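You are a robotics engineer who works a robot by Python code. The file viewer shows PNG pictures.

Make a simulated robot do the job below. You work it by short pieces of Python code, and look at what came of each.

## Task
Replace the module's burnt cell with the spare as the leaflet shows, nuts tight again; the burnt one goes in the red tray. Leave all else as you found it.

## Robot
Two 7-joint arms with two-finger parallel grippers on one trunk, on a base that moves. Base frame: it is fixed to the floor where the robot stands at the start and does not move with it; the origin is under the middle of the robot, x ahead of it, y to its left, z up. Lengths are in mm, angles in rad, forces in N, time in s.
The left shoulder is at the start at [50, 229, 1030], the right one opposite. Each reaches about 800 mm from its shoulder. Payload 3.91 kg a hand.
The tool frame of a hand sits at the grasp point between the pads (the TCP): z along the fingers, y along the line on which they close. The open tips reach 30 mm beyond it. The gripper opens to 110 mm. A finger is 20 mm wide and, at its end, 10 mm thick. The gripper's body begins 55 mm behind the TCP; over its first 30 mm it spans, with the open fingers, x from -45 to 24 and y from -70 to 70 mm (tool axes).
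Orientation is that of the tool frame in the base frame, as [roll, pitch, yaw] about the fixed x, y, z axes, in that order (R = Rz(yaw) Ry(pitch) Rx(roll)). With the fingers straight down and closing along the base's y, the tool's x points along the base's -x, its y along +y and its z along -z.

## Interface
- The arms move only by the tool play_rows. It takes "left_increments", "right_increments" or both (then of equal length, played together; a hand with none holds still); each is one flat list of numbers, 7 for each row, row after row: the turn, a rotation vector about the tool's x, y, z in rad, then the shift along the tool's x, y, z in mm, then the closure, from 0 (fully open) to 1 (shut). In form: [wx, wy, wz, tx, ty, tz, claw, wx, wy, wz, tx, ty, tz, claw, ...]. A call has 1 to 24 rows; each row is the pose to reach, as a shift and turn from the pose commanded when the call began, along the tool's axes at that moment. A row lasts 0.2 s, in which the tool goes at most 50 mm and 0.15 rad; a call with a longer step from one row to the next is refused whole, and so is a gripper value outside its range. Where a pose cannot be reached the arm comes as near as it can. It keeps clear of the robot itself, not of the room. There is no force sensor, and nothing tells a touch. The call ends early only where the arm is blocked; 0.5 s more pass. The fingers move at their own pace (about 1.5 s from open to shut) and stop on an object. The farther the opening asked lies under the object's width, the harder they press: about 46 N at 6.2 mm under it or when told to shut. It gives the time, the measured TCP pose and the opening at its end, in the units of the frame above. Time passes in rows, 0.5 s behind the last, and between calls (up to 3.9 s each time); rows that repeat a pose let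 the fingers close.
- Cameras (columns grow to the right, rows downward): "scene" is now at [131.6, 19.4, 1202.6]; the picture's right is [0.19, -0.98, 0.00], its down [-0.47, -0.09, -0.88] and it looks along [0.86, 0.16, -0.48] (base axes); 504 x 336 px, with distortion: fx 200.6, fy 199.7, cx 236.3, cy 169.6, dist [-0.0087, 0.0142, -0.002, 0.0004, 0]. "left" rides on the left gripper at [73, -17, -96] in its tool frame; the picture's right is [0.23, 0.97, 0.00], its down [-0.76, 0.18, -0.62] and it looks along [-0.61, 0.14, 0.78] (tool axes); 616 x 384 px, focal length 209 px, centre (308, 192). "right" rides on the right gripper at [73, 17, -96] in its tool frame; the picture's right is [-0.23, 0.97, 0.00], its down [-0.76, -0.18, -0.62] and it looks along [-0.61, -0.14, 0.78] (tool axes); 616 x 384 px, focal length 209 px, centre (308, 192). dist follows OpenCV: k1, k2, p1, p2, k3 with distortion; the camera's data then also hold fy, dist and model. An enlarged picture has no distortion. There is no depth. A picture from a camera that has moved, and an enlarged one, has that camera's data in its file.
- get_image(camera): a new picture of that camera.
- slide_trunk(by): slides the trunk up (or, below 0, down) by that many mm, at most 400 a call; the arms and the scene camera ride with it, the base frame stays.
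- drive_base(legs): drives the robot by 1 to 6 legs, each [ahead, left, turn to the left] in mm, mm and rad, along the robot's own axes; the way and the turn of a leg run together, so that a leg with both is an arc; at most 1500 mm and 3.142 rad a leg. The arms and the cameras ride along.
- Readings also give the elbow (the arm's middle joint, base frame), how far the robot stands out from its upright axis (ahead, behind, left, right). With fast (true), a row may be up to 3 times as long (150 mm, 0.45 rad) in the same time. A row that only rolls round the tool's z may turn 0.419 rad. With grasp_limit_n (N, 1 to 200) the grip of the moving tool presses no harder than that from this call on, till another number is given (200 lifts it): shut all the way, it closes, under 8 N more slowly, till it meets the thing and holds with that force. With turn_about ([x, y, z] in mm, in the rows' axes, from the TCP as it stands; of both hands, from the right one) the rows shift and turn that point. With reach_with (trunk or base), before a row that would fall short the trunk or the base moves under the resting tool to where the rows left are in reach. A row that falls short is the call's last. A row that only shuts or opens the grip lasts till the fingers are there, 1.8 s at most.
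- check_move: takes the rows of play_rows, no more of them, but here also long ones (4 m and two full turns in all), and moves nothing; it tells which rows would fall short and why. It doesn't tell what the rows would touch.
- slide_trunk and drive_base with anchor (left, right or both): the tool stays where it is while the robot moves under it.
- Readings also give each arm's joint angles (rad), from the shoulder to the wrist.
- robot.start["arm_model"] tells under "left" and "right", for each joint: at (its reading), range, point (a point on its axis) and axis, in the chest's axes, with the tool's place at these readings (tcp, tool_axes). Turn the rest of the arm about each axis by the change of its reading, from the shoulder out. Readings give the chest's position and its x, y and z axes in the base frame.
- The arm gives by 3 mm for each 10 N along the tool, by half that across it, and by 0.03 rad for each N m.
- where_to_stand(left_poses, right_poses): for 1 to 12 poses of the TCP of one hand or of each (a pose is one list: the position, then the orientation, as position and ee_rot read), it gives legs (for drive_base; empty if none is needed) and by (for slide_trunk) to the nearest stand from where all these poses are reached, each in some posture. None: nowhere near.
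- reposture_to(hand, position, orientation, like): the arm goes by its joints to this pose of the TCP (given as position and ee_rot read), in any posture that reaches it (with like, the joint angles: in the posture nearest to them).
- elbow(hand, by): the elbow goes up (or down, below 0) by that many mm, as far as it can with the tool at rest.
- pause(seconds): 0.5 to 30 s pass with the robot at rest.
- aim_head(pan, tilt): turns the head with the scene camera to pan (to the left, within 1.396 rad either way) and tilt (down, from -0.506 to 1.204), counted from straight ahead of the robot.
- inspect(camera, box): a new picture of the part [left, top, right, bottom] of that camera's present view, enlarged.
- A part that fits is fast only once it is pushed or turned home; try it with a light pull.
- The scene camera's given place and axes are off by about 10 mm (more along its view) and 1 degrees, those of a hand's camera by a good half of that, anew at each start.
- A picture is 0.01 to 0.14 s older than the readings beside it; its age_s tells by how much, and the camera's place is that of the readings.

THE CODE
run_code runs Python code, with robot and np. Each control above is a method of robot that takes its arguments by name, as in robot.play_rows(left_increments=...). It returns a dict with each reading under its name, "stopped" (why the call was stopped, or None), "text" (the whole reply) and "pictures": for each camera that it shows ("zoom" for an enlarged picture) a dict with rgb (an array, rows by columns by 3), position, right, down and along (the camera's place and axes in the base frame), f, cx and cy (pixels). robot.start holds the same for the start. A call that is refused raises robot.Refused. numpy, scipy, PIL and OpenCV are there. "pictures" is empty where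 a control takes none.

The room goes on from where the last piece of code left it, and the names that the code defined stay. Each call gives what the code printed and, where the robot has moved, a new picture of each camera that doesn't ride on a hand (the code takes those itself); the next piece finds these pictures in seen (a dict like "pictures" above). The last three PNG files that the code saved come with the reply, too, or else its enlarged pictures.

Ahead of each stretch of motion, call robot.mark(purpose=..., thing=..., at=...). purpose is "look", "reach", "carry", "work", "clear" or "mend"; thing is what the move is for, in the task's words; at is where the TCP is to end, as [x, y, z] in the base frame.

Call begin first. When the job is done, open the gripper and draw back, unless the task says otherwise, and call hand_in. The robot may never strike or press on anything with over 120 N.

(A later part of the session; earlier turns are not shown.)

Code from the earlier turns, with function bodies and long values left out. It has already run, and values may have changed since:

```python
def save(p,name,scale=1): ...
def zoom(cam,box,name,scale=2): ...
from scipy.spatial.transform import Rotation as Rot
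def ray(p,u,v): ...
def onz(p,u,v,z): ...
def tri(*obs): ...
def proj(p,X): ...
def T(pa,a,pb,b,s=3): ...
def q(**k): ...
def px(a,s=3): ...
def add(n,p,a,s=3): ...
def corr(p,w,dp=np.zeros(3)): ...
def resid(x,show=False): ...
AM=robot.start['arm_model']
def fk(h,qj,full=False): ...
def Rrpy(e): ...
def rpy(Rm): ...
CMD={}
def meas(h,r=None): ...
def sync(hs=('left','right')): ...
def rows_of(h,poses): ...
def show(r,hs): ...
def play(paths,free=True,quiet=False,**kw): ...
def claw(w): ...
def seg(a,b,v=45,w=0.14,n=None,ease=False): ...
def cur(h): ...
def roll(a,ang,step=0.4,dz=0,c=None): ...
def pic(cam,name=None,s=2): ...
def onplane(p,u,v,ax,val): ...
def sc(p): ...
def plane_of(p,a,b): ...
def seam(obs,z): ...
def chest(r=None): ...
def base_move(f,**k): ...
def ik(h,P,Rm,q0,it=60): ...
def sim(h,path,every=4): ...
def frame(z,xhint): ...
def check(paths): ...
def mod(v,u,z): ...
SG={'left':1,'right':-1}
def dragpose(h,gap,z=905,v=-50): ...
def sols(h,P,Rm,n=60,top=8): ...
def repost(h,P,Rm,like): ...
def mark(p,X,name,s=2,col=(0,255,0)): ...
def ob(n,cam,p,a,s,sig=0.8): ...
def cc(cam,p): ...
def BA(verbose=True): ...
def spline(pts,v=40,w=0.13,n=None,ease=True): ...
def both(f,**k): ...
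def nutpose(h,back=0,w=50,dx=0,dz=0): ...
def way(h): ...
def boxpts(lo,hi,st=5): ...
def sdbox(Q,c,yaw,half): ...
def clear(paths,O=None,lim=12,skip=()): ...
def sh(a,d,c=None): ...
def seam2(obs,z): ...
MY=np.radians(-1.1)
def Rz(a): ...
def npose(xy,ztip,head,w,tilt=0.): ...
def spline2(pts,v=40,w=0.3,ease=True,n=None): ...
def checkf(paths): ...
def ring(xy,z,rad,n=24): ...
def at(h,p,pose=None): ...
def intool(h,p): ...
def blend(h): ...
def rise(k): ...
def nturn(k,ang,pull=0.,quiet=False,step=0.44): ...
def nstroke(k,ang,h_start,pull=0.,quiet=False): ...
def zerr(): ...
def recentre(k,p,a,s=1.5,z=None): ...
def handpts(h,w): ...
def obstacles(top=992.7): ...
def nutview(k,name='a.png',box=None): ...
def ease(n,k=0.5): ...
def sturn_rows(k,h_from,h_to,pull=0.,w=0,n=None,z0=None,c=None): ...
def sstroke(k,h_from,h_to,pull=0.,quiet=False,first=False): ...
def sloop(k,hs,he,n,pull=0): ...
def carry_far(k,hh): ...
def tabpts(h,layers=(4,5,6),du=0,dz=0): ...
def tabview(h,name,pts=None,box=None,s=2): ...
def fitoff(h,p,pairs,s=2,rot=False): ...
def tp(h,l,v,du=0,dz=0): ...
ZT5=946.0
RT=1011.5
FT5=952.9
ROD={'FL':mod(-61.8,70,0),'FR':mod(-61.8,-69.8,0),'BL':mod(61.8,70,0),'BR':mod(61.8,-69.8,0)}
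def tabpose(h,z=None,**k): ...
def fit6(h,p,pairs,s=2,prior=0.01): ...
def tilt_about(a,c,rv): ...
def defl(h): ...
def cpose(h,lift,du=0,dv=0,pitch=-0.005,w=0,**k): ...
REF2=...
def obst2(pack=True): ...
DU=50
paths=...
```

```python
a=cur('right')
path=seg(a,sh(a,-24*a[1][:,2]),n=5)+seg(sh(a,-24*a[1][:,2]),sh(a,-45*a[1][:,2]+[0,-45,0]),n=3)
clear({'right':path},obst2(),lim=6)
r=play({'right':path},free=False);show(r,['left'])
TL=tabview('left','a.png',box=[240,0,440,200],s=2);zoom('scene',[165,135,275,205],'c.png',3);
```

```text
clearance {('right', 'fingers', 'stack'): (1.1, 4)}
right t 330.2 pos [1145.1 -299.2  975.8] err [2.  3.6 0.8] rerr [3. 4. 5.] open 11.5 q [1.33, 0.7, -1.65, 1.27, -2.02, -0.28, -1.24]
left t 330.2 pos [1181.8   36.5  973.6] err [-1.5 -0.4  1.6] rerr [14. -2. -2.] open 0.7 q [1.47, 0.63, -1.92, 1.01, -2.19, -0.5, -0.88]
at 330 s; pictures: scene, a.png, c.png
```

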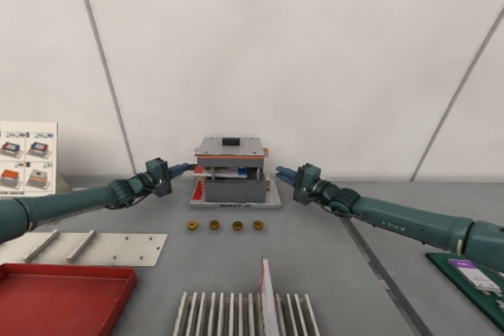

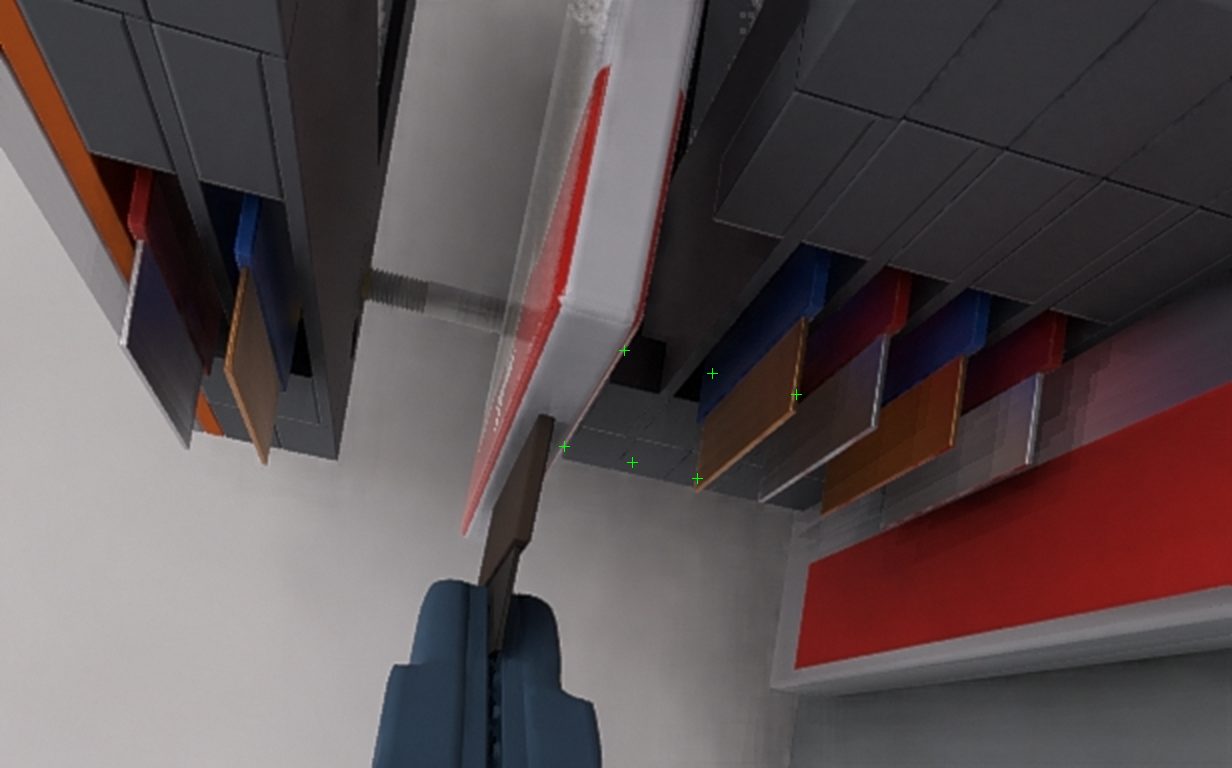

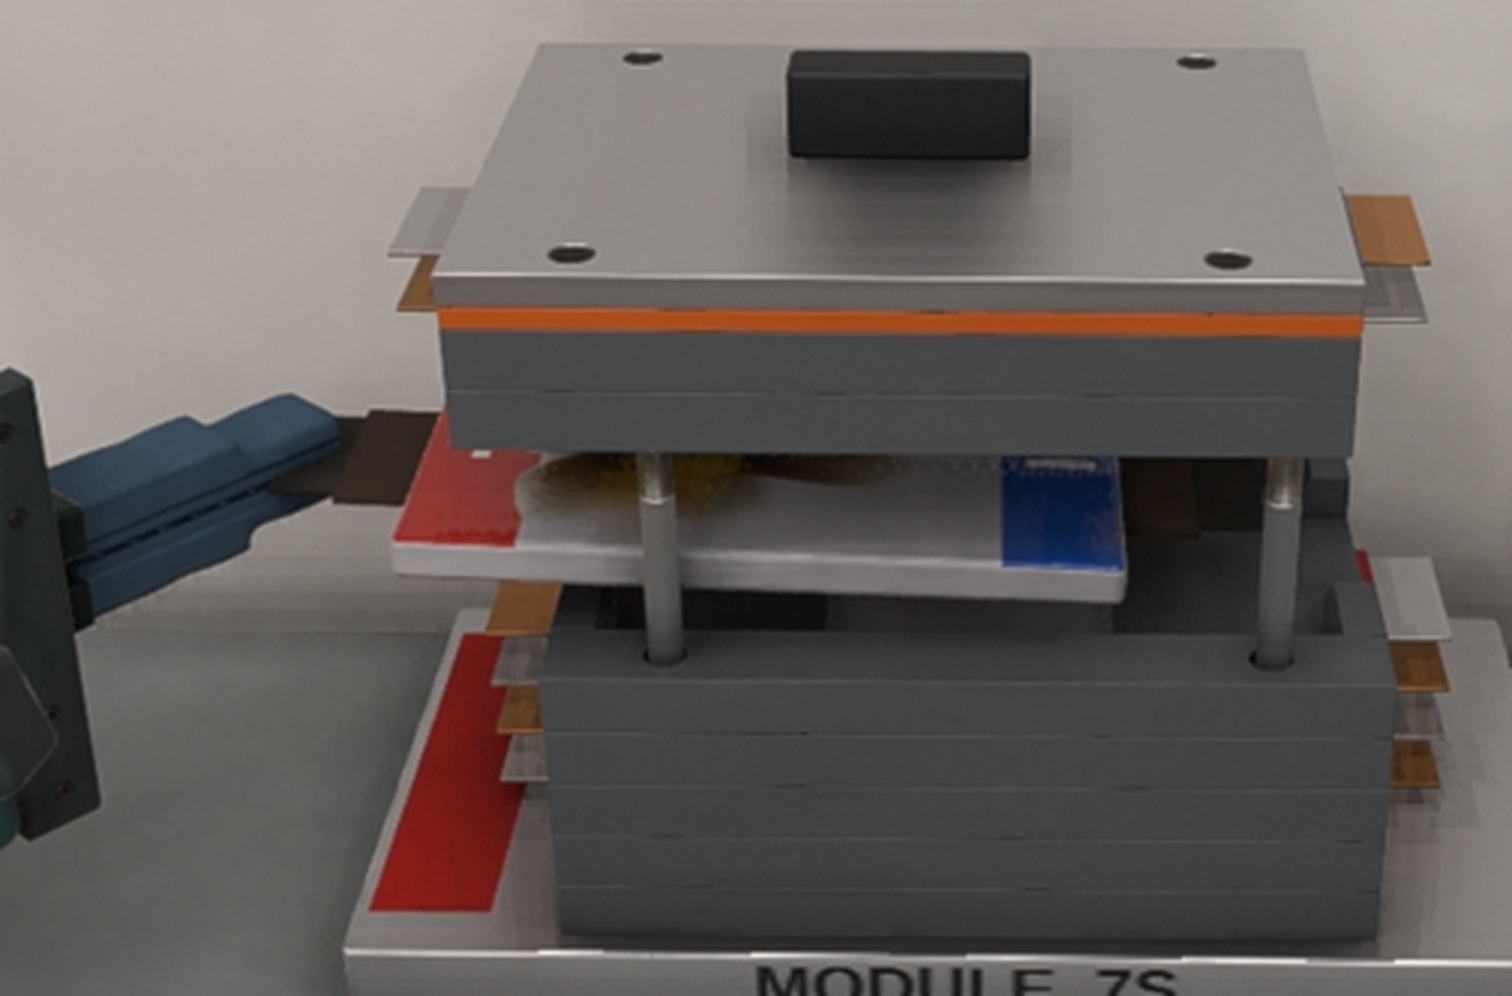

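```python
CELLPTS=np.r_[boxpts([-49,-84.5,-4.6],[49,84.5,4.6],6),boxpts([-22.5,-120,-1.5],[22.5,120,1.5],6)]
def rel(handpose,cellpose): return (handpose[1].T@(cellpose[0]-handpose[0]),handpose[1].T@cellpose[1])
def hand_for(cellpose,G,c=1.0):
    Rh=cellpose[1]@G[1].T;return (cellpose[0]-Rh@G[0],Rh,c)
def cell_of(handpose,G): return (handpose[0]+handpose[1]@G[0],handpose[1]@G[1])
def cellclear(path,G,O,lim=15):
    res={}
    for i,a in enumerate(path):
        P,Rm=cell_of(a,G);Q=CELLPTS@Rm.T+P
        for n,o in O.items():
            d=sdbox(Q,*o).min()
            if d<res.get(n,(lim,))[0]:res[n]=(round(float(d),1),i)
    print('cell clearance',res)
# burnt cell in the left hand, with its sag
sag=Rot.from_rotvec(Rz(MY)@[0.03,0,0]).as_matrix();piv=mod(-4.5,113+50,ZT5+27.6)
GB=rel(cur('left'),(piv+sag@(mod(-4.5,50,ZT5+27.6)-piv),sag@Rz(MY)))
def cellat(v,u,z,yaw=0): return (mod(v,u,z),Rz(MY+yaw))
TRC=np.array([801.5,216.7,0]);TRY=np.radians(-3.6)
O=obst2();O.pop('tray')
for n,c,hf in(('trF',[-77.5,0],[1.5,143,19]),('trB',[77.5,0],[1.5,143,19]),('trL',[0,142],[79,1.5,19]),('trR',[0,-142],[79,1.5,19])):
    O[n]=(TRC+Rz(TRY)@[c[0],c[1],881],TRY,np.array(hf,float))
O['trFloor']=(TRC+[0,0,863.5],TRY,np.array([78,143,1.5]))
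OT=O
flat=hand_for((TRC+Rz(TRY)@[0,5,869.8],Rz(TRY)),GB)
corner=TRC+Rz(TRY)@[49,5-84.5,865.3]
def traypose(p,dz=0):
    ax=np.cross([0,0,1],flat[1][:,2]);ax/=np.linalg.norm(ax);return sh(tilt_about(flat,corner,ax*p),[0,0,dz])
for p in (15,17,19): g=traypose(np.radians(p));print(p,g[0],cell_of(g,GB)[0]);clear({'left':[g]},O,lim=10);cellclear([g],GB,O,10)
way=[hand_for(cellat(-1,75,977),GB),hand_for(cellat(0,160,977),GB),hand_for(cellat(-22,208,980,0.08),GB),hand_for(cellat(-120,260,985,0.08),GB),traypose(np.radians(10),75),traypose(np.radians(17),15)]
path=spline([cur('left')]+way,v=22,w=0.1);print(len(path))
sim('left',path,3);clear({'left':path},O,lim=15);cellclear(path,GB,O);checkf({'left':path[::2]})
```

```text
15 [801.2 350.7 916.2] [804.9 218.7 893.4]
clearance {('left', 'fingers', 'trL'): (0.5, 0), ('left', 'body', 'table'): (-2.5, 0)}
cell clearance {'table': (2.7, 0), 'trFloor': (0.2, 0)}
17 [802.6 349.4 922.5] [805.7 218.  896.5]
clearance {('left', 'fingers', 'trL'): (6.7, 0), ('left', 'body', 'table'): (6.3, 0)}
cell clearance {'table': (2.7, 0), 'trFloor': (0.2, 0)}
19 [804.1 347.9 928.7] [806.5 217.2 899.5]
clearance {}
cell clearance {'table': (2.7, 0), 'trFloor': (0.2, 0)}
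41
left 0 [1184.5   43.2  972.9] [1.46, 0.62, -1.92, 0.97, -2.2, -0.54, -0.84] elb [ 772.2  243.3 1083.2] 
left 3 [1187.7   69.4  974.8] [1.47, 0.63, -1.96, 0.91, -2.22, -0.62, -0.76] elb [ 770.8  245.8 1084.6] 
left 6 [1189.2  106.2  974.8] [1.48, 0.64, -2.02, 0.81, -2.27, -0.71, -0.67] elb [ 768.6  249.5 1085.6] 
left 9 [1189.8  148.4  974.8] [1.47, 0.64, -2.06, 0.68, -2.31, -0.83, -0.56] elb [ 767.8  250.1 1082.2] 
left 12 [1162.   190.1  977.5] [1.5, 0.82, -2.04, 0.9, -2.28, -0.75, -0.67] elb [ 734.7  293.7 1093.7] 
left 15 [1119.7  220.   980.5] [1.54, 1.0, -2.05, 1.1, -2.3, -0.73, -0.72] elb [ 694.4  330.2 1103.8] 
left 18 [1067.5  244.7  982.8] [1.59, 1.19, -2.07, 1.3, -2.34, -0.72, -0.76] elb [ 644.5  360.6 1111. ] 
left 21 [1009.1  271.   982.7] [1.68, 1.38, -2.14, 1.45, -2.51, -0.73, -0.68] elb [ 588.1  381.5 1115.4] 
left 24 [941.  298.9 982.1] [1.76, 1.61, -2.16, 1.57, -2.78, -0.77, -0.52] elb [ 518.1  391.2 1107.8] 
left 27 [877.6 323.6 981. ] [1.32, 1.78, -1.77, 1.64, -2.84, -0.89, -0.5] elb [ 468.5  388.7 1125.8] 
left 30 [830.2 341.5 979.3] [1.2, 1.89, -1.72, 1.66, -2.85, -1.0, -0.51] elb [ 439.   382.3 1143.6] 
left 33 [804.4 351.1 977.2] [1.11, 1.94, -1.68, 1.65, -2.85, -1.08, -0.53] elb [ 428.8  378.2 1157.3] 
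left 36 [798.6 353.2 973.8] [1.04, 1.95, -1.64, 1.65, -2.86, -1.09, -0.53] elb [ 430.3  377.5 1165.3] 
left 39 [801.3 350.4 945.3] [0.92, 1.91, -1.59, 1.64, -2.86, -1.04, -0.58] elb [ 444.9  380.2 1170.1] 
left 40 [802.6 349.4 937.5] [0.89, 1.9, -1.57, 1.64, -2.86, -1.02, -0.59] elb [ 449.2  381.1 1170.3] 
clearance {('left', 'body', 'trB'): (14.1, 24), ('left', 'body', 'trL'): (13.2, 40), ('left', 'body', 'trF'): (13.7, 40)}
cell clearance {'stack': (12.8, 0), 'rodFL': (5.4, 0), 'rodBL': (8.6, 7)}
every row is in reach
at 330 s; pictures: scene
```

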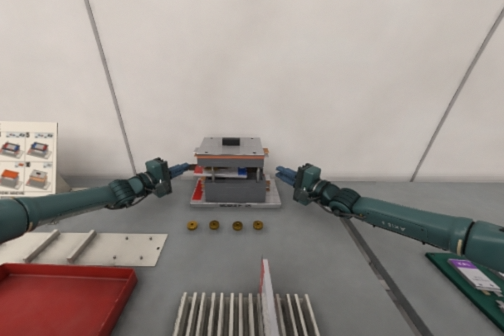

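```python
import inspect as _i
print(len(path))
for k in (0,5,10,15,20,25,30,35,40):
    P,R,c=path[k]; print(k,np.round(P,1),np.round(R[:,2],2),np.round(R[:,1],2),round(c,3))
print(cur('left'),cur('right'))
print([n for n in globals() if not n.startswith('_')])
pic('scene','s.png',2); pic('left','l.png',2); pic('right','r.png',2)
```

```text
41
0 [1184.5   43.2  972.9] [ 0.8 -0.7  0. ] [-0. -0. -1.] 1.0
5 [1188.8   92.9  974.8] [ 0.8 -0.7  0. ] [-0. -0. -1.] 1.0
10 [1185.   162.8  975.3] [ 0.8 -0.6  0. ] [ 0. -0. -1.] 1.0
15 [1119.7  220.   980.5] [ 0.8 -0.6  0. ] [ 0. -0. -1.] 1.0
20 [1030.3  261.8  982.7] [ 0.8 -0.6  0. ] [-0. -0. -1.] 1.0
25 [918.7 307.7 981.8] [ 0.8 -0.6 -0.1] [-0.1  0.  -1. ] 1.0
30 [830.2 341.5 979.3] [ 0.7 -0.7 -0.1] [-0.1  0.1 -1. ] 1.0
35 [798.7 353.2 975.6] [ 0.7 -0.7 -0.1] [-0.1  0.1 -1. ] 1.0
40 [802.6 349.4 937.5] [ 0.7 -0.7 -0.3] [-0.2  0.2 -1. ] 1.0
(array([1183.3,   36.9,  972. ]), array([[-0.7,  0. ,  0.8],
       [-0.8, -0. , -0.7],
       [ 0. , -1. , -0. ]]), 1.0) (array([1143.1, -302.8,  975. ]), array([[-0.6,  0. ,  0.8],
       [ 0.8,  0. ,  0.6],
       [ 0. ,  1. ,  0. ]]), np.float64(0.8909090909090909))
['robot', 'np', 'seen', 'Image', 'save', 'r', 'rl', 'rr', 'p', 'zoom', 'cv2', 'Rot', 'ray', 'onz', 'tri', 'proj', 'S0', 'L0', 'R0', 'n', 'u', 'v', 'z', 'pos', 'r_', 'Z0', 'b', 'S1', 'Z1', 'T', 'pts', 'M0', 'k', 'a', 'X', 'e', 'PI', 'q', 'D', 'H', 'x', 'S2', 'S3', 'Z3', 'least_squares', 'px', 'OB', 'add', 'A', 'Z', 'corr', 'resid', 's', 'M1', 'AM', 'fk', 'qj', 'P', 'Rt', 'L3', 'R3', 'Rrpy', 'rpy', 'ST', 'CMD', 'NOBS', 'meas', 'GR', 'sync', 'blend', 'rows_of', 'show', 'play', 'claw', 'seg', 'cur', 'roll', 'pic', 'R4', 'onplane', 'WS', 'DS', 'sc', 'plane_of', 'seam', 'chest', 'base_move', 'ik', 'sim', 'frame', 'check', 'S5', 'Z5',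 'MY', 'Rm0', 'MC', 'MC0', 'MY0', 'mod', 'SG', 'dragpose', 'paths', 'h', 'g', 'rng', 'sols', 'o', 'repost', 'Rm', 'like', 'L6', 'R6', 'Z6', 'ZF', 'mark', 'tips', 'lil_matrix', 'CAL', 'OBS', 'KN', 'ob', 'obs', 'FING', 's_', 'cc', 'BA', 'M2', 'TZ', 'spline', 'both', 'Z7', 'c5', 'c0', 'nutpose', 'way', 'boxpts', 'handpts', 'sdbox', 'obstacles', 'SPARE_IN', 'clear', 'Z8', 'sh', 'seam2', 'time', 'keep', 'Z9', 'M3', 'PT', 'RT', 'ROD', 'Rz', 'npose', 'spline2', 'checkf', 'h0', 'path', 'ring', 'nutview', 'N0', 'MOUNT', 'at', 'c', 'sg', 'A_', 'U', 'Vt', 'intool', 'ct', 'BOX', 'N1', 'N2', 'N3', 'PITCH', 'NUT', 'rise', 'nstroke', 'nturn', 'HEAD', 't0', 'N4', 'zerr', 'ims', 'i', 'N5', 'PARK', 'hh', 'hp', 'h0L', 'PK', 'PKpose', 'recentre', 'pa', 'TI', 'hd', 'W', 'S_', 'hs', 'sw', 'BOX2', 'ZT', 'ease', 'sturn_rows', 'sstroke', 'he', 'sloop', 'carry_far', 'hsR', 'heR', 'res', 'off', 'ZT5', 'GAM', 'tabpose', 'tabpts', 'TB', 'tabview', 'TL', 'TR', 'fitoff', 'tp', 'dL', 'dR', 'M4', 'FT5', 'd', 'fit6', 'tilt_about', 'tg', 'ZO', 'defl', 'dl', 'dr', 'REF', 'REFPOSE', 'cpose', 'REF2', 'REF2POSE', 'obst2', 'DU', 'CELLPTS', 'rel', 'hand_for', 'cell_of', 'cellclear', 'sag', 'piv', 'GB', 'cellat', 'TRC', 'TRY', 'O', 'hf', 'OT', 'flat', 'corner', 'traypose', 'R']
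at 330 s; pictures: s.png, l.png, r.png
```

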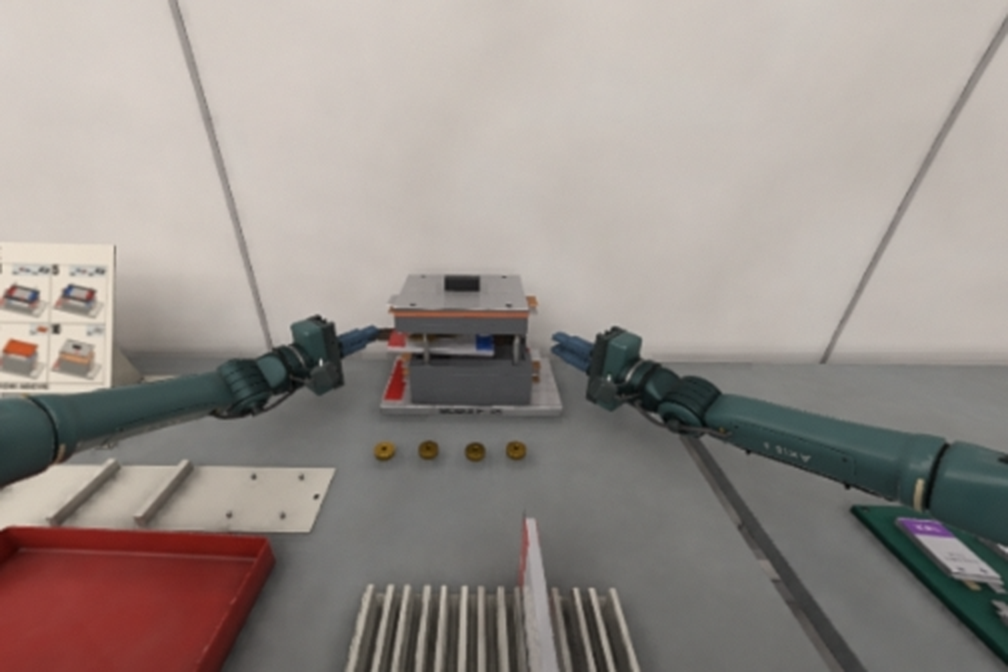

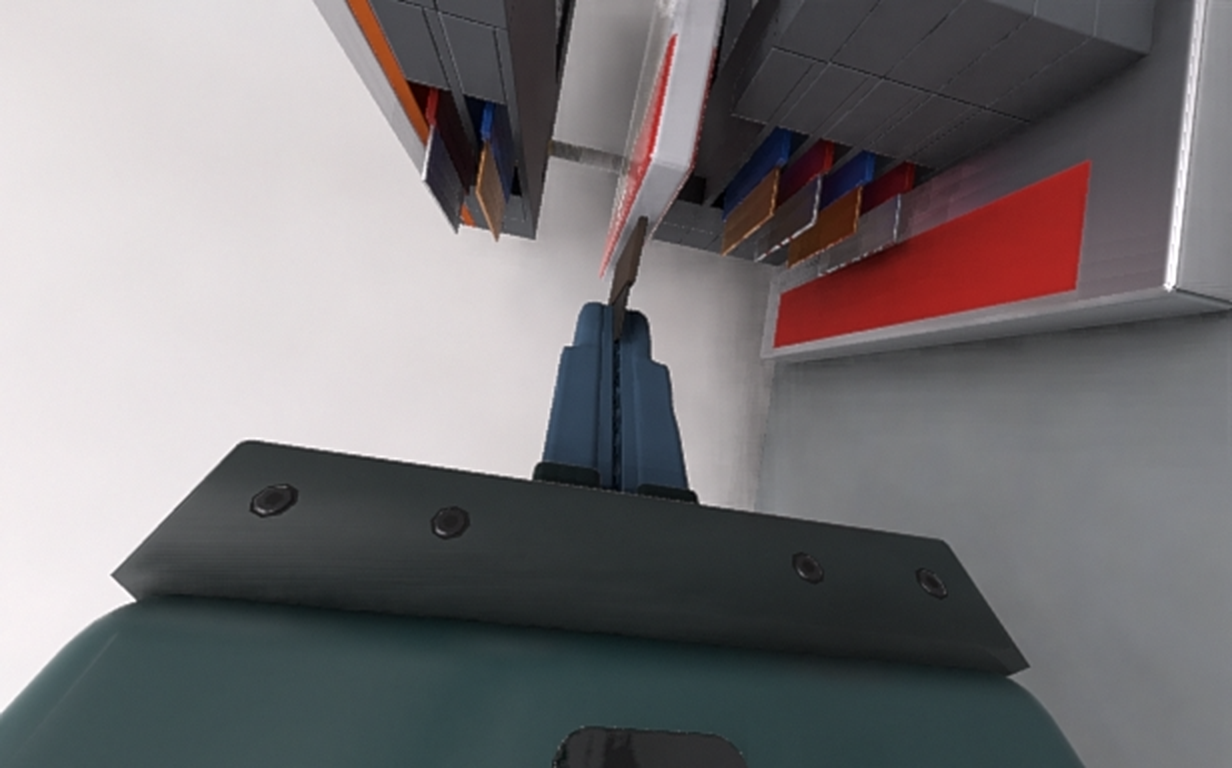

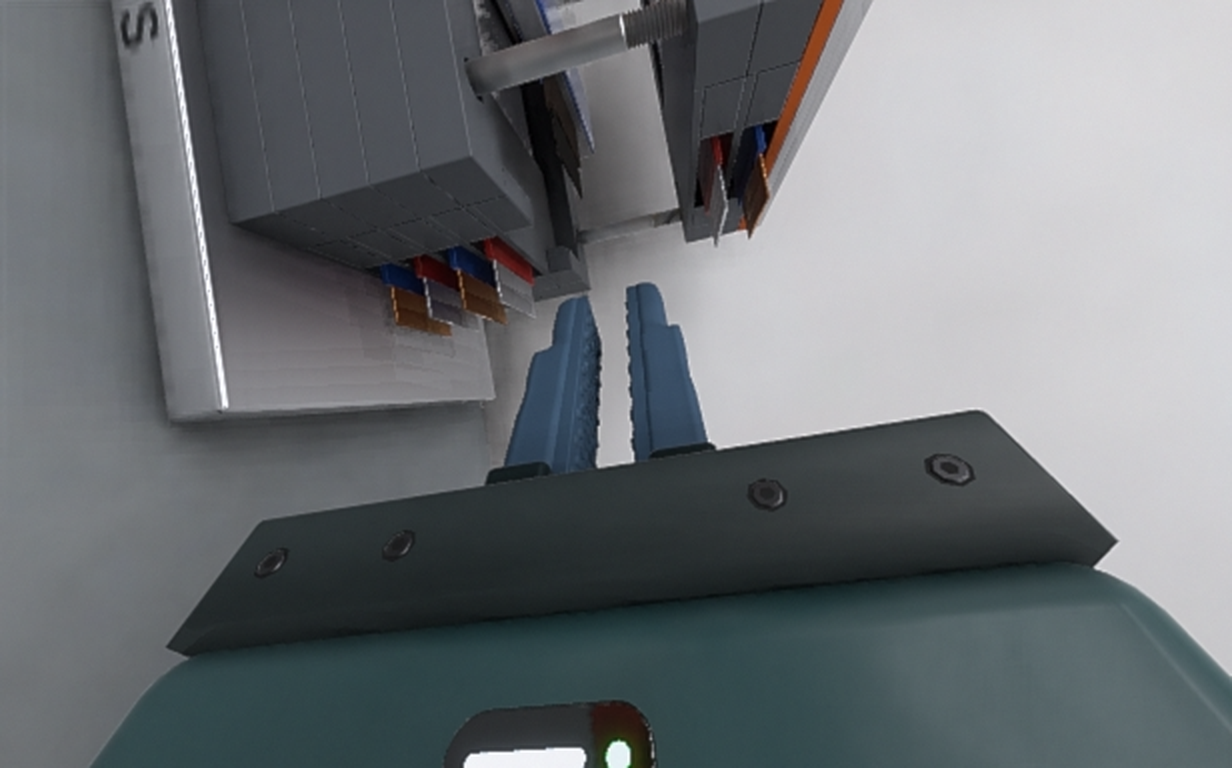

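```python
tg=traypose(np.radians(17))
robot.mark(purpose='carry',thing='burnt cell to the red tray',at=[float(v) for v in tg[0]])
r=play({'left':path},free=False)
pic('scene','s.png',2); pl=pic('left','l.png',2)
Pc,Rc=cell_of(cur('left'),GB)
cor=np.array([[a,b,c] for a in(-49,49) for b in(-84.5,84.5) for c in(4.5,)])@Rc.T+Pc
mark(at('left',pl),cor,'l.png',2)
print(cor)
```

```text
left t 340.1 pos [801.2 350.6 937.9] err [-1.4  1.2  0.4] rerr [-1. -2.  0.] open 0.7 q [0.95, 1.9, -1.62, 1.64, -2.89, -1.01, -0.58]
[[751.9 136.4 910.9]
 [765.9 301.8 942.6]
 [847.3 132.5 888.9]
 [861.4 297.9 920.7]]
at 340 s; pictures: scene, s.png, l.png
```

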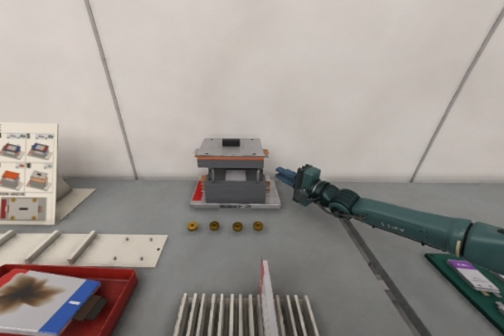

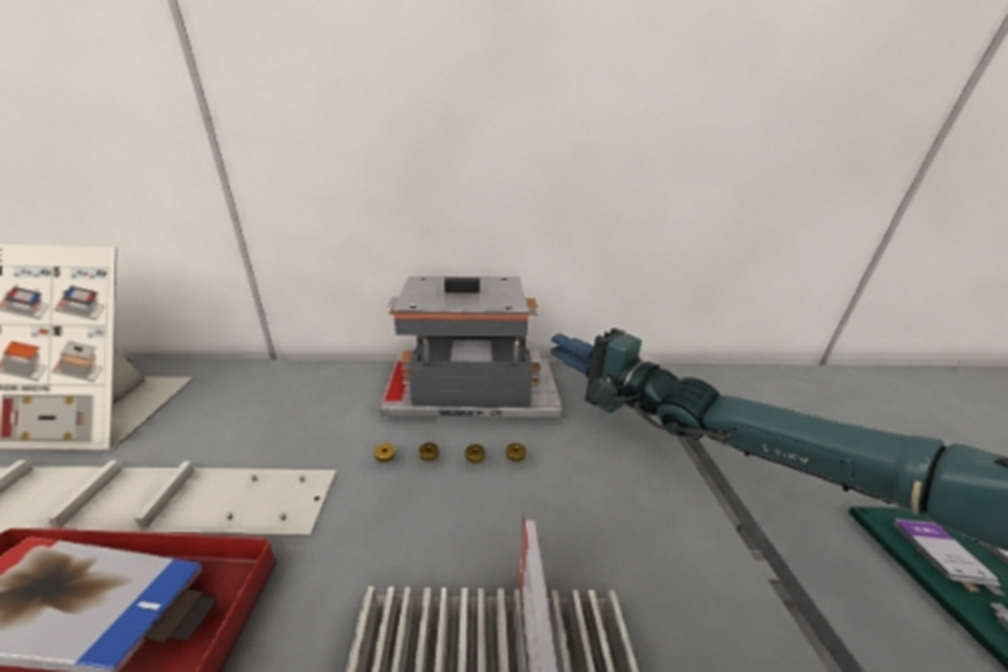

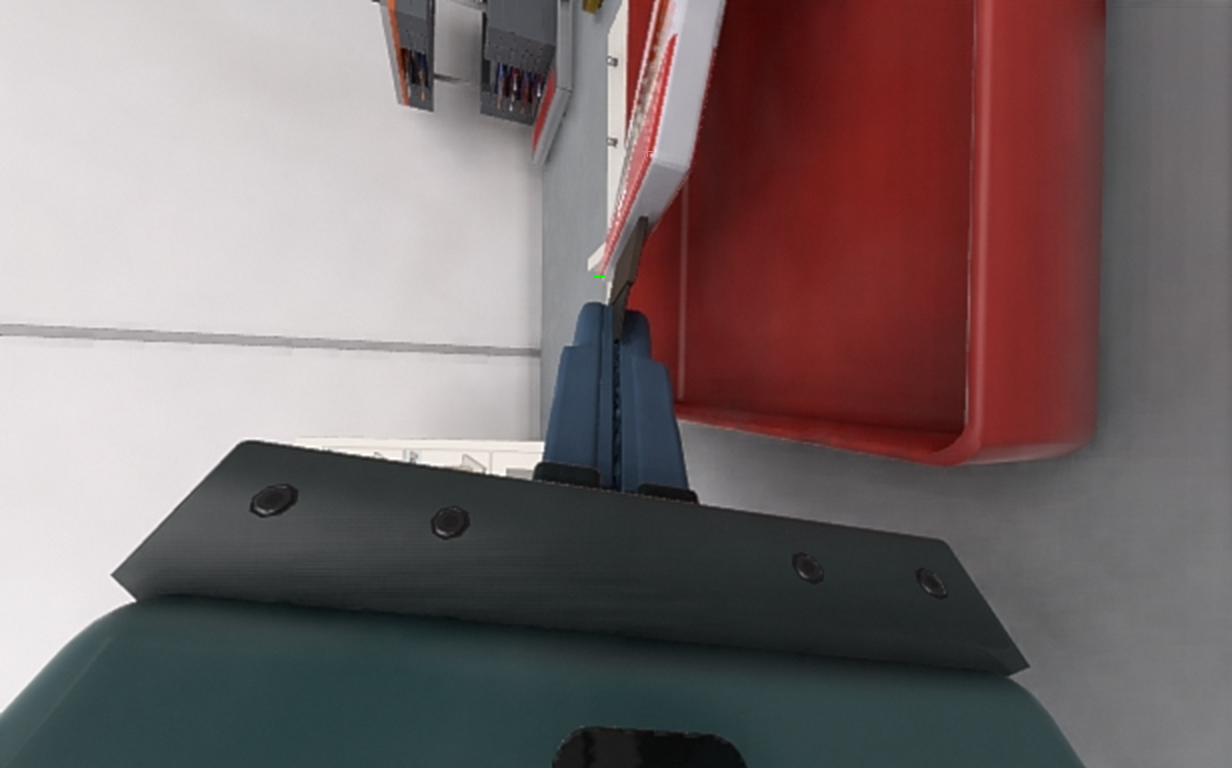

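```python
for k_,o_ in OT.items(): print(k_,o_)
print(flat,corner)
c_=at('left',pl)
for nm,a_ in dict(near_left_rim=(950,462),left_rim_mid=(760,430),near_rim=(985,200),near_rim_in=(972,200),near_rim_top=(985,20)).items():
    print(nm,onz(c_,*px(a_,2),900))
for nm,a_ in dict(near_bot=(1098,420),near_bot2=(1105,20),floor_far=(683,400),floor_far2=(683,210)).items():
    print(nm,onz(c_,*px(a_,2),864))
zoom('scene',[0,230,160,336],'s.png',2)
a_=cur('left');print(a_[0]+30*a_[1][:,2])
```

```text
table (array([950. ,   0. , 847.5]), 0, array([ 350, 1500,   15]))
wall (array([1371,    0, 1200]), np.float64(-0.015707963267948967), array([  50, 1500,  600]))
stack (array([1198.3, -146.7,  916. ]), np.float64(-0.019198621771937627), array([72.3, 97.8, 36.9]))
base (array([1198.3, -146.7,  871. ]), np.float64(-0.019198621771937627), array([ 78, 149,   8]))
rack (array([ 756, -158,  882]), np.float64(-0.019198621771937627), array([ 70, 128,  19]))
leaflet (array([1110,  585, 1010]), 0, array([ 70, 210, 150]))
spare (array([ 758, -199,  919]), -0.024, array([85,  6, 49]))
sparetabs (array([ 758, -199,  919]), -0.024, array([121,   2,  22]))
rodFL (array([1137.9,  -75.5,  982. ]), np.float64(-0.019198621771937627), array([ 4. ,  4. , 29.5]))
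rodFR (array([1135.2, -215.3,  982. ]), np.float64(-0.019198621771937627), array([ 4. ,  4. , 29.5]))
rodBL (array([1261.4,  -77.9,  982. ]), np.float64(-0.019198621771937627), array([ 4. ,  4. , 29.5]))
rodBR (array([1258.7, -217.7,  982. ]), np.float64(-0.019198621771937627), array([ 4. ,  4. , 29.5]))
lowtabs (array([1198.3, -146.7,  910. ]), np.float64(-0.019198621771937627), array([ 22.5, 120. ,  23. ]))
pack (array([1197.1, -132.7, 1032.5]), np.float64(-0.019198621771937627), array([72.3, 97.8, 21. ]))
packtabs (array([1197.1, -132.7, 1026. ]), np.float64(-0.019198621771937627), array([ 22.5, 120. ,   9.5]))
nuts (array([1030, -118,  869]), 0, array([ 16, 114,   7]))
trF (array([724.2, 221.6, 881. ]), np.float64(-0.06283185307179587), array([  1.5, 143. ,  19. ]))
trB (array([878.8, 211.8, 881. ]), np.float64(-0.06283185307179587), array([  1.5, 143. ,  19. ]))
trL (array([810.4, 358.4, 881. ]), np.float64(-0.06283185307179587), array([79. ,  1.5, 19. ]))
trR (array([792.6,  75. , 881. ]), np.float64(-0.06283185307179587), array([79. ,  1.5, 19. ]))
trFloor (array([801.5, 216.7, 863.5]), np.float64(-0.06283185307179587), array([ 78. , 143. ,   1.5]))
(array([796.2, 355.5, 867.6]), array([[-0.7, -0. ,  0.7],
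       [-0.7, -0. , -0.7],
       [ 0. , -1. ,  0. ]]), 1.0) [845.4 134.3 865.3]
near_left_rim [735.2 365.6 900. ]
left_rim_mid [783.  362.5 900. ]
near_rim [728.2 322.6 900. ]
near_rim_in [730.  321.7 900. ]
near_rim_top [726.9 293.  900. ]
near_bot [729.9 358.8 864. ]
near_bot2 [725.4 281.7 864. ]
floor_far [886.1 352.2 864. ]
floor_far2 [883.6 247.9 864. ]
[823.5 329.5 929.3]
at 340 s; pictures: s.png
```

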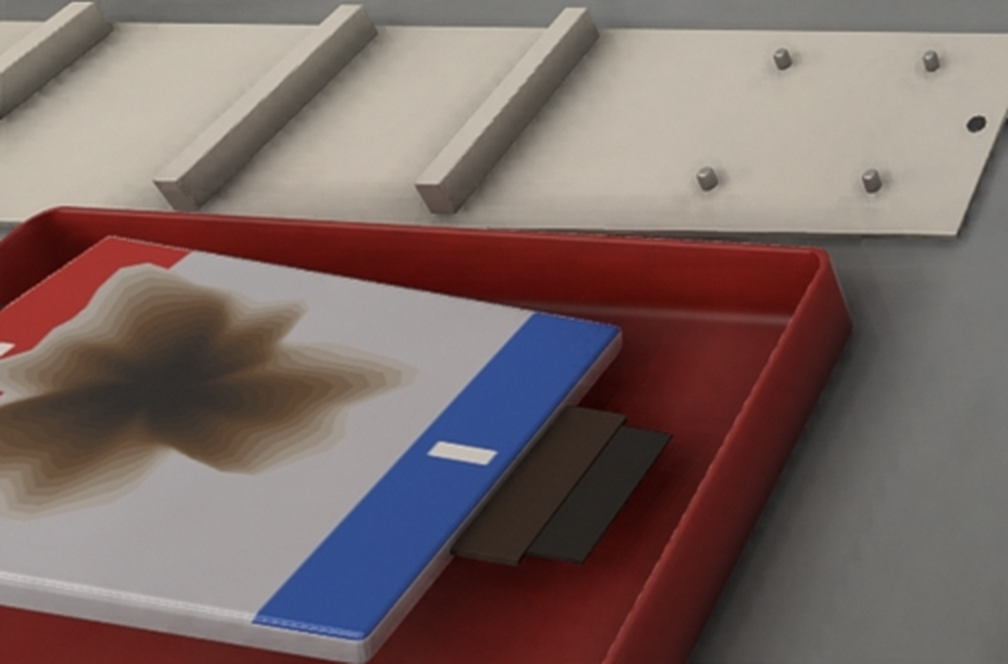

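```python
a=cur('left')
g1=sh(traypose(np.radians(17)),[-0.4,-7,0])
Pc,Rc=cell_of(g1,GB)
tabc=np.array([[v_,120,0] for v_ in(-20,20)])@Rc.T+Pc
print('tab corners',tabc,'in tool',(tabc-g1[0])@g1[1])
ax=np.cross([0,0,1],g1[1][:,2]);ax/=np.linalg.norm(ax)
piv_=g1[0]+g1[1]@[0,0,24]
print(piv_)
def tipdown(s,w): 
    b=tilt_about(g1,piv_,ax*np.radians(36)*s);return sh(b,np.array([-2,4.5,-30])*s,claw(w))
p1=seg(a,g1,n=4,ease=True)
p2=[sh(g1,[0,0,0],claw(9))]+[tipdown(s_,9+7*s_) for s_ in ease(7,0.4)]
e_=p2[-1]
p3=spline([e_,sh(e_,-22*e_[1][:,2]),sh(e_,-45*e_[1][:,2]+[0,0,25]),sh(e_,-45*e_[1][:,2]+[0,0,70])],v=22)
clear({'left':p1+p2+p3},OT);checkf({'left':p1+p2+p3});sim('left',p1+p2+p3)
print(np.array(AM['left']['range']))
```

```text
tab corners [[795.8 329.3 923.5]
 [834.7 327.7 914.5]] in tool [[ 14.   -1.8   4. ]
 [-11.7  -1.8  34.6]]
[818.9 326.5 915.9]
clearance {('left', 'body', 'trF'): (5.9, 4), ('left', 'body', 'trL'): (3.7, 3), ('left', 'fingers', 'trL'): (-1.2, 10), ('left', 'body', 'table'): (6.3, 4), ('left', 'body', 'trFloor'): (10.5, 4), ('left', 'fingers', 'trFloor'): (5.0, 11), ('left', 'fingers', 'table'): (7.5, 11)}
every row is in reach
left 0 [802.5 348.3 935.2] [0.9, 1.89, -1.59, 1.64, -2.86, -1.01, -0.6] elb [ 449.7  382.7 1170.1] 
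left 4 [802.2 342.4 922.5] [0.9, 1.87, -1.63, 1.65, -2.84, -1.0, -0.64] elb [ 453.6  384.1 1165.8] 
left 8 [803.9 342.3 912.8] [0.15, 2.04, -1.03, 1.76, -2.82, -0.79, -0.59] elb [ 503.4  366.4 1245.4] 
left 12 [800.  347.  914.3] [-0.11, 2.22, -0.85, 1.82, -2.84, -0.69, -0.48] elb [ 543.8  337.6 1293.9] 
left 16 [786.1 360.3 997.5] [-0.0, 2.42, -0.93, 1.81, -2.82, -0.89, -0.41] elb [ 523.9  298.3 1343.5] 
left 17 [ 786.1  360.3 1010.2] [0.0, 2.45, -0.93, 1.8, -2.82, -0.92, -0.4] elb [ 521.9  292.  1349.6] 
[[-1.2  3. ]
 [-0.4  2.6]
 [-2.6  2.6]
 [ 0.   2.5]
 [-2.9  2.9]
 [-2.   2. ]
 [-3.   3. ]]
at 340 s; pictures: scene
```

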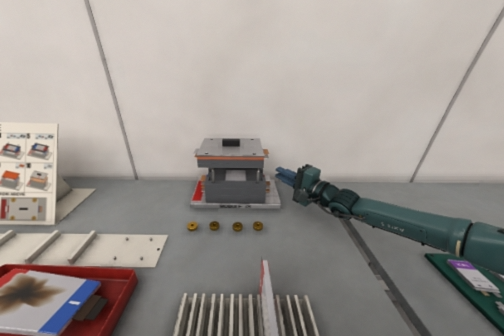

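```python
ps=robot.inspect(camera='scene',box=[0,230,160,336])['pictures']['zoom'];cs=cc('scene',ps)
sc_=ps['rgb'].shape[1]/1008
for nm,a_,z_ in [('tab far',(670,435),890),('tab near',(587,562),899),('rim',(826,256),900),('rim',(700,510),900),('rim',(612,660),900)]:
    print(nm,onz(cs,a_[0]*sc_,a_[1]*sc_,z_))
g1=sh(traypose(np.radians(17)),[-0.7,-12,0])
piv_=g1[0]+g1[1]@[0,0,24]
def tipdown(s,w): 
    b=tilt_about(g1,piv_,ax*np.radians(34)*s);return sh(b,np.array([-2,3,-24])*s**1.3,claw(w))
p1=seg(a,g1,n=4,ease=True)
p2=[sh(g1,[0,0,0],claw(8))]+[tipdown(s_,9+11*s_) for s_ in ease(8,0.4)]
e_=p2[-1]
p3=spline([e_,sh(e_,-14*e_[1][:,2]+[0,0,-3]),sh(e_,-30*e_[1][:,2]+[0,0,8]),sh(e_,-40*e_[1][:,2]+[0,0,50])],v=16)
clear({'left':p1+p2+p3},OT);checkf({'left':p1+p2+p3});print(len(p1+p2+p3))
```

```text
tab far [816.1  96.9 890. ]
tab near [777.7  96.  899. ]
rim [868.9  70.  900. ]
rim [790.2  71.1 900. ]
rim [754.7  75.2 900. ]
clearance {('left', 'body', 'trF'): (1.8, 3), ('left', 'body', 'trL'): (-0.0, 4), ('left', 'body', 'table'): (6.3, 4), ('left', 'body', 'trFloor'): (6.5, 4), ('left', 'fingers', 'trL'): (-1.2, 13), ('left', 'fingers', 'trFloor'): (9.3, 12), ('left', 'fingers', 'table'): (11.8, 12)}
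every row is in reach
20
at 340 s; pictures: scene, 383_zoom.png
```

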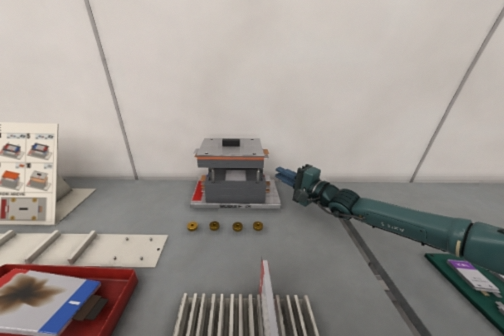

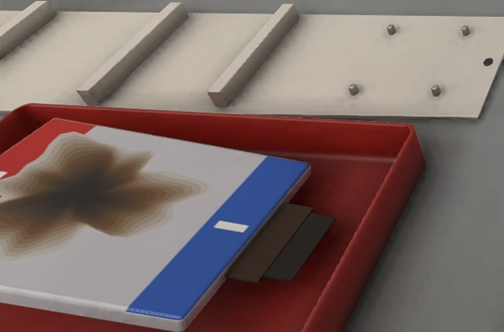

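```python
g1=sh(traypose(np.radians(20)),[-0.7,-10,0])
piv_=g1[0]+g1[1]@[0,0,24]
def tipdown(s,w): 
    b=tilt_about(g1,piv_,ax*np.radians(33)*s);return sh(b,np.array([0,2,-31])*s**1.2,claw(w))
p1=seg(a,g1,n=4,ease=True)
p2=[sh(g1,[0,0,0],claw(8))]+[tipdown(s_,9+11*s_) for s_ in ease(8,0.4)]
e_=p2[-1]
p3=spline([e_,sh(e_,-14*e_[1][:,2]),sh(e_,-30*e_[1][:,2]+[0,0,8]),sh(e_,-40*e_[1][:,2]+[0,0,50])],v=16)
clear({'left':p1+p2+p3},OT);checkf({'left':p1+p2+p3});print(len(p1+p2+p3),e_[0]+30*e_[1][:,2]);cellclear(p1,GB,OT)
```

```text
clearance {('left', 'body', 'trL'): (2.3, 3), ('left', 'body', 'trF'): (3.2, 3), ('left', 'fingers', 'trL'): (0.7, 13), ('left', 'fingers', 'trFloor'): (10.8, 12)}
every row is in reach
19 [823.4 320.9 888.3]
cell clearance {'trFloor': (0.2, 3), 'table': (2.7, 3), 'trR': (12.9, 3)}
at 340 s; pictures: scene
```

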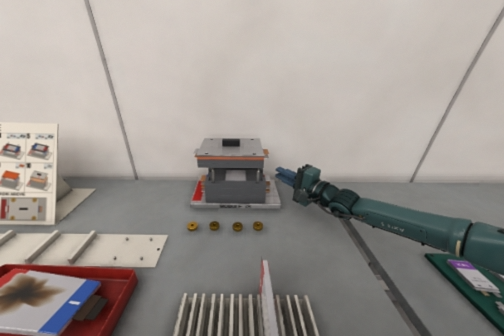

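```python
def tipdown(s,w): 
    b=tilt_about(g1,piv_,ax*np.radians(34)*s);return sh(b,np.array([0,1.5,-29])*s**1.2,claw(w))
p2=[sh(g1,[0,0,0],claw(8))]+[tipdown(s_,9+11*s_) for s_ in ease(8,0.4)]
robot.mark(purpose='carry',thing='burnt cell into the red tray',at=[float(v) for v in p2[-1][0]])
r=play({'left':p1+p2},free=False)
pic('left','l.png',2);zoom('scene',[0,230,160,336],'s.png',2)
```

```text
left t 343.6 pos [810.1 333.  915.1] err [-0.1  0.   0.9] rerr [ 2. -3. -4.] open 20.4 q [-0.18, 2.27, -0.79, 1.85, -2.78, -0.66, -0.49]
at 344 s; pictures: scene, l.png, s.png
```

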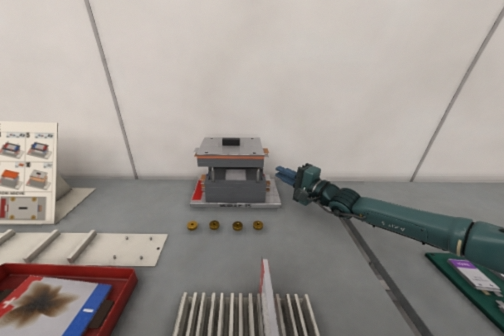

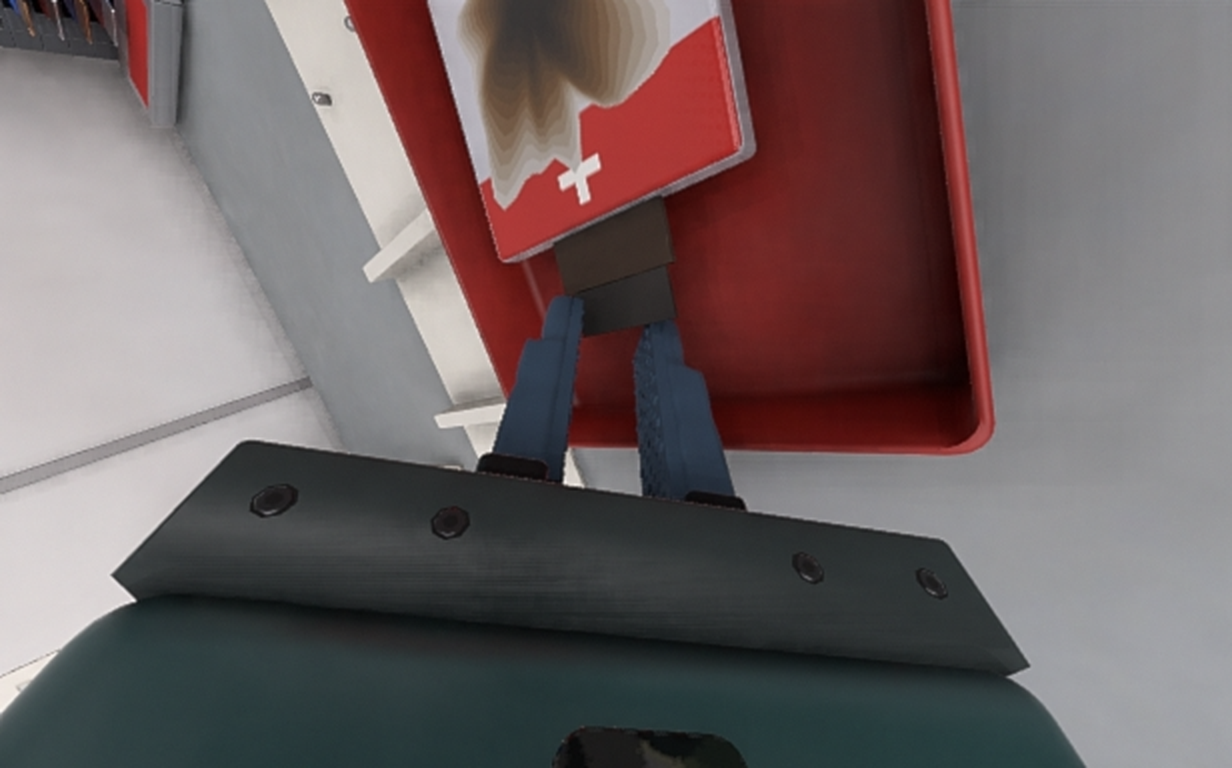

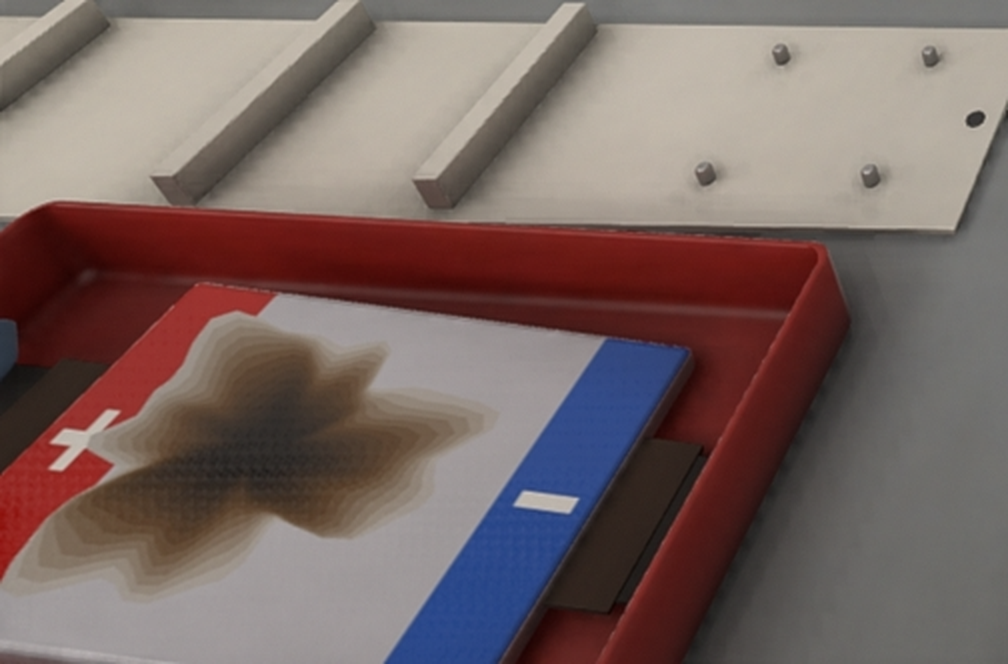

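```python
ZS=978.
e_=cur('left')
Lw=tabpose('left',z=ZS,back=45,w=20,du=0)
print(Lw)
pL=spline([e_,sh(e_,-14*e_[1][:,2]+[0,0,2]),sh(e_,-28*e_[1][:,2]+[0,0,14])],v=14,ease=False)
m_=pL[-1]
pL+=spline([m_,sh(m_,[0,0,40]),(np.array([900,260,1010.]),Rot.from_matrix([m_[1],Lw[1]]).mean([1,1.5]).as_matrix(),Lw[2]),(np.array([1070,110,985.]),Lw[1],Lw[2]),Lw],v=42,w=0.13)
SPY=np.radians(-1.4);SPC=np.array([757.5,-197.7,918.9])
Rdown=frame([0,0,-1],Rz(SPY)@[1,0,0])
G0=(SPC+Rz(SPY)@[-55,0,44],Rdown,claw(36))
a=cur('right');hov=sh(G0,[0,0,58])
from scipy.spatial.transform import Slerp
def rmix(A,B,s): return Slerp([0,1],Rot.from_matrix([A,B]))(s).as_matrix()
pR=spline([a,(a[0]-50*a[1][:,2]+[0,0,8],rmix(a[1],Rdown,0.05),a[2]),(np.array([900,-290,1040.]),rmix(a[1],Rdown,0.45),claw(25)),(np.array([740,-215,1050.]),rmix(a[1],Rdown,0.9),claw(36)),hov],v=42,w=0.13)
print(len(pL),len(pR))
clear({'left':pL,'right':pR},OT);sim('left',pL);sim('right',pR+[G0]);checkf({'left':pL});checkf({'right':pR})
```

```text
(array([1151.4,   16.4,  978. ]), array([[-0.7,  0. ,  0.8],
       [-0.8,  0. , -0.7],
       [ 0. , -1. ,  0. ]]), 0.8181818181818181)
19 24
clearance {('left', 'fingers', 'trL'): (7.0, 0)}
left 0 [804.8 338.1 925.4] [-0.15, 2.29, -0.83, 1.85, -2.78, -0.69, -0.49] elb [ 554.9  323.3 1308.8] 
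left 4 [798.  344.5 991.3] [-0.06, 2.45, -0.89, 1.85, -2.76, -0.85, -0.43] elb [ 538.4  291.3 1346.3] 
left 8 [ 881.9  275.3 1009.7] [0.07, 2.13, -0.7, 1.87, -2.59, -0.72, -0.53] elb [ 517.1  351.8 1272. ] 
left 12 [1017.4  159.9  993.1] [-1.04, 1.96, 0.53, 1.71, -2.11, -0.54, -0.99] elb [ 629.8  363.5 1168.6] 
left 15 [1103.5   74.   981.7] [-1.14, 2.42, 0.43, 1.53, -1.48, -0.78, -1.28] elb [ 735.4  277.6 1202.2] ERR 0.073
left 16 [1123.9   50.2  979.9] [-1.14, 2.42, 0.5, 1.54, -1.46, -0.69, -1.31] elb [ 735.9  276.6 1203.2] ERR 0.141
left 17 [1140.    30.7  978.7] [-1.14, 2.42, 0.56, 1.55, -1.44, -0.62, -1.34] elb [ 736.2  275.9 1203.9] ERR 0.199
left 18 [1151.4   16.4  978. ] [-1.14, 2.42, 0.59, 1.56, -1.42, -0.58, -1.36] elb [ 736.4  275.5 1204.4] ERR 0.243
right 0 [1130.2 -315.9  977.5] [1.27, 0.77, -1.55, 1.37, -1.97, -0.22, -1.33] elb [ 727.8 -580.6 1050.1] 
right 4 [1052.8 -330.5  997.1] [0.5, 0.6, -0.41, 1.88, -2.52, 0.62, -1.18] elb [ 643.9 -546.3  899.9] 
right 8 [ 953.3 -307.  1029.1] [0.67, 0.68, -0.62, 2.32, -2.85, 1.38, -0.32] elb [ 669.1 -563.6  934.2] 
right 12 [ 861.1 -275.8 1043.6] [1.34, 0.63, -1.11, 2.44, -2.34, 1.98, 0.63] elb [ 757.6 -548.5 1068. ] 
right 16 [ 789.5 -240.6 1048.8] [1.7, 0.48, -1.27, 2.33, -1.65, 1.97, 1.38] elb [ 783.5 -505.5 1161.3] 
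right 20 [ 731.4 -210.8 1047.4] [1.66, 0.37, -1.19, 2.28, -1.34, 1.92, 1.81] elb [ 796.6 -475.1 1153.9] 
right 24 [ 702.5 -196.4  962.9] [1.47, 0.38, -1.35, 2.36, -1.51, 1.76, 1.99] elb [ 797.5 -475.5 1094.5] 
left hand would fall short: row 17, 18, 19 (row 17: joint 1, 2 at its end (1 is at the shoulder); short by 32.0 mm and 0.0 rad; another posture of the arm reaches the last pose; with reach_with the robot looks for a place from which the rows are in reach)
every row is in reach
at 344 s; pictures: scene
```

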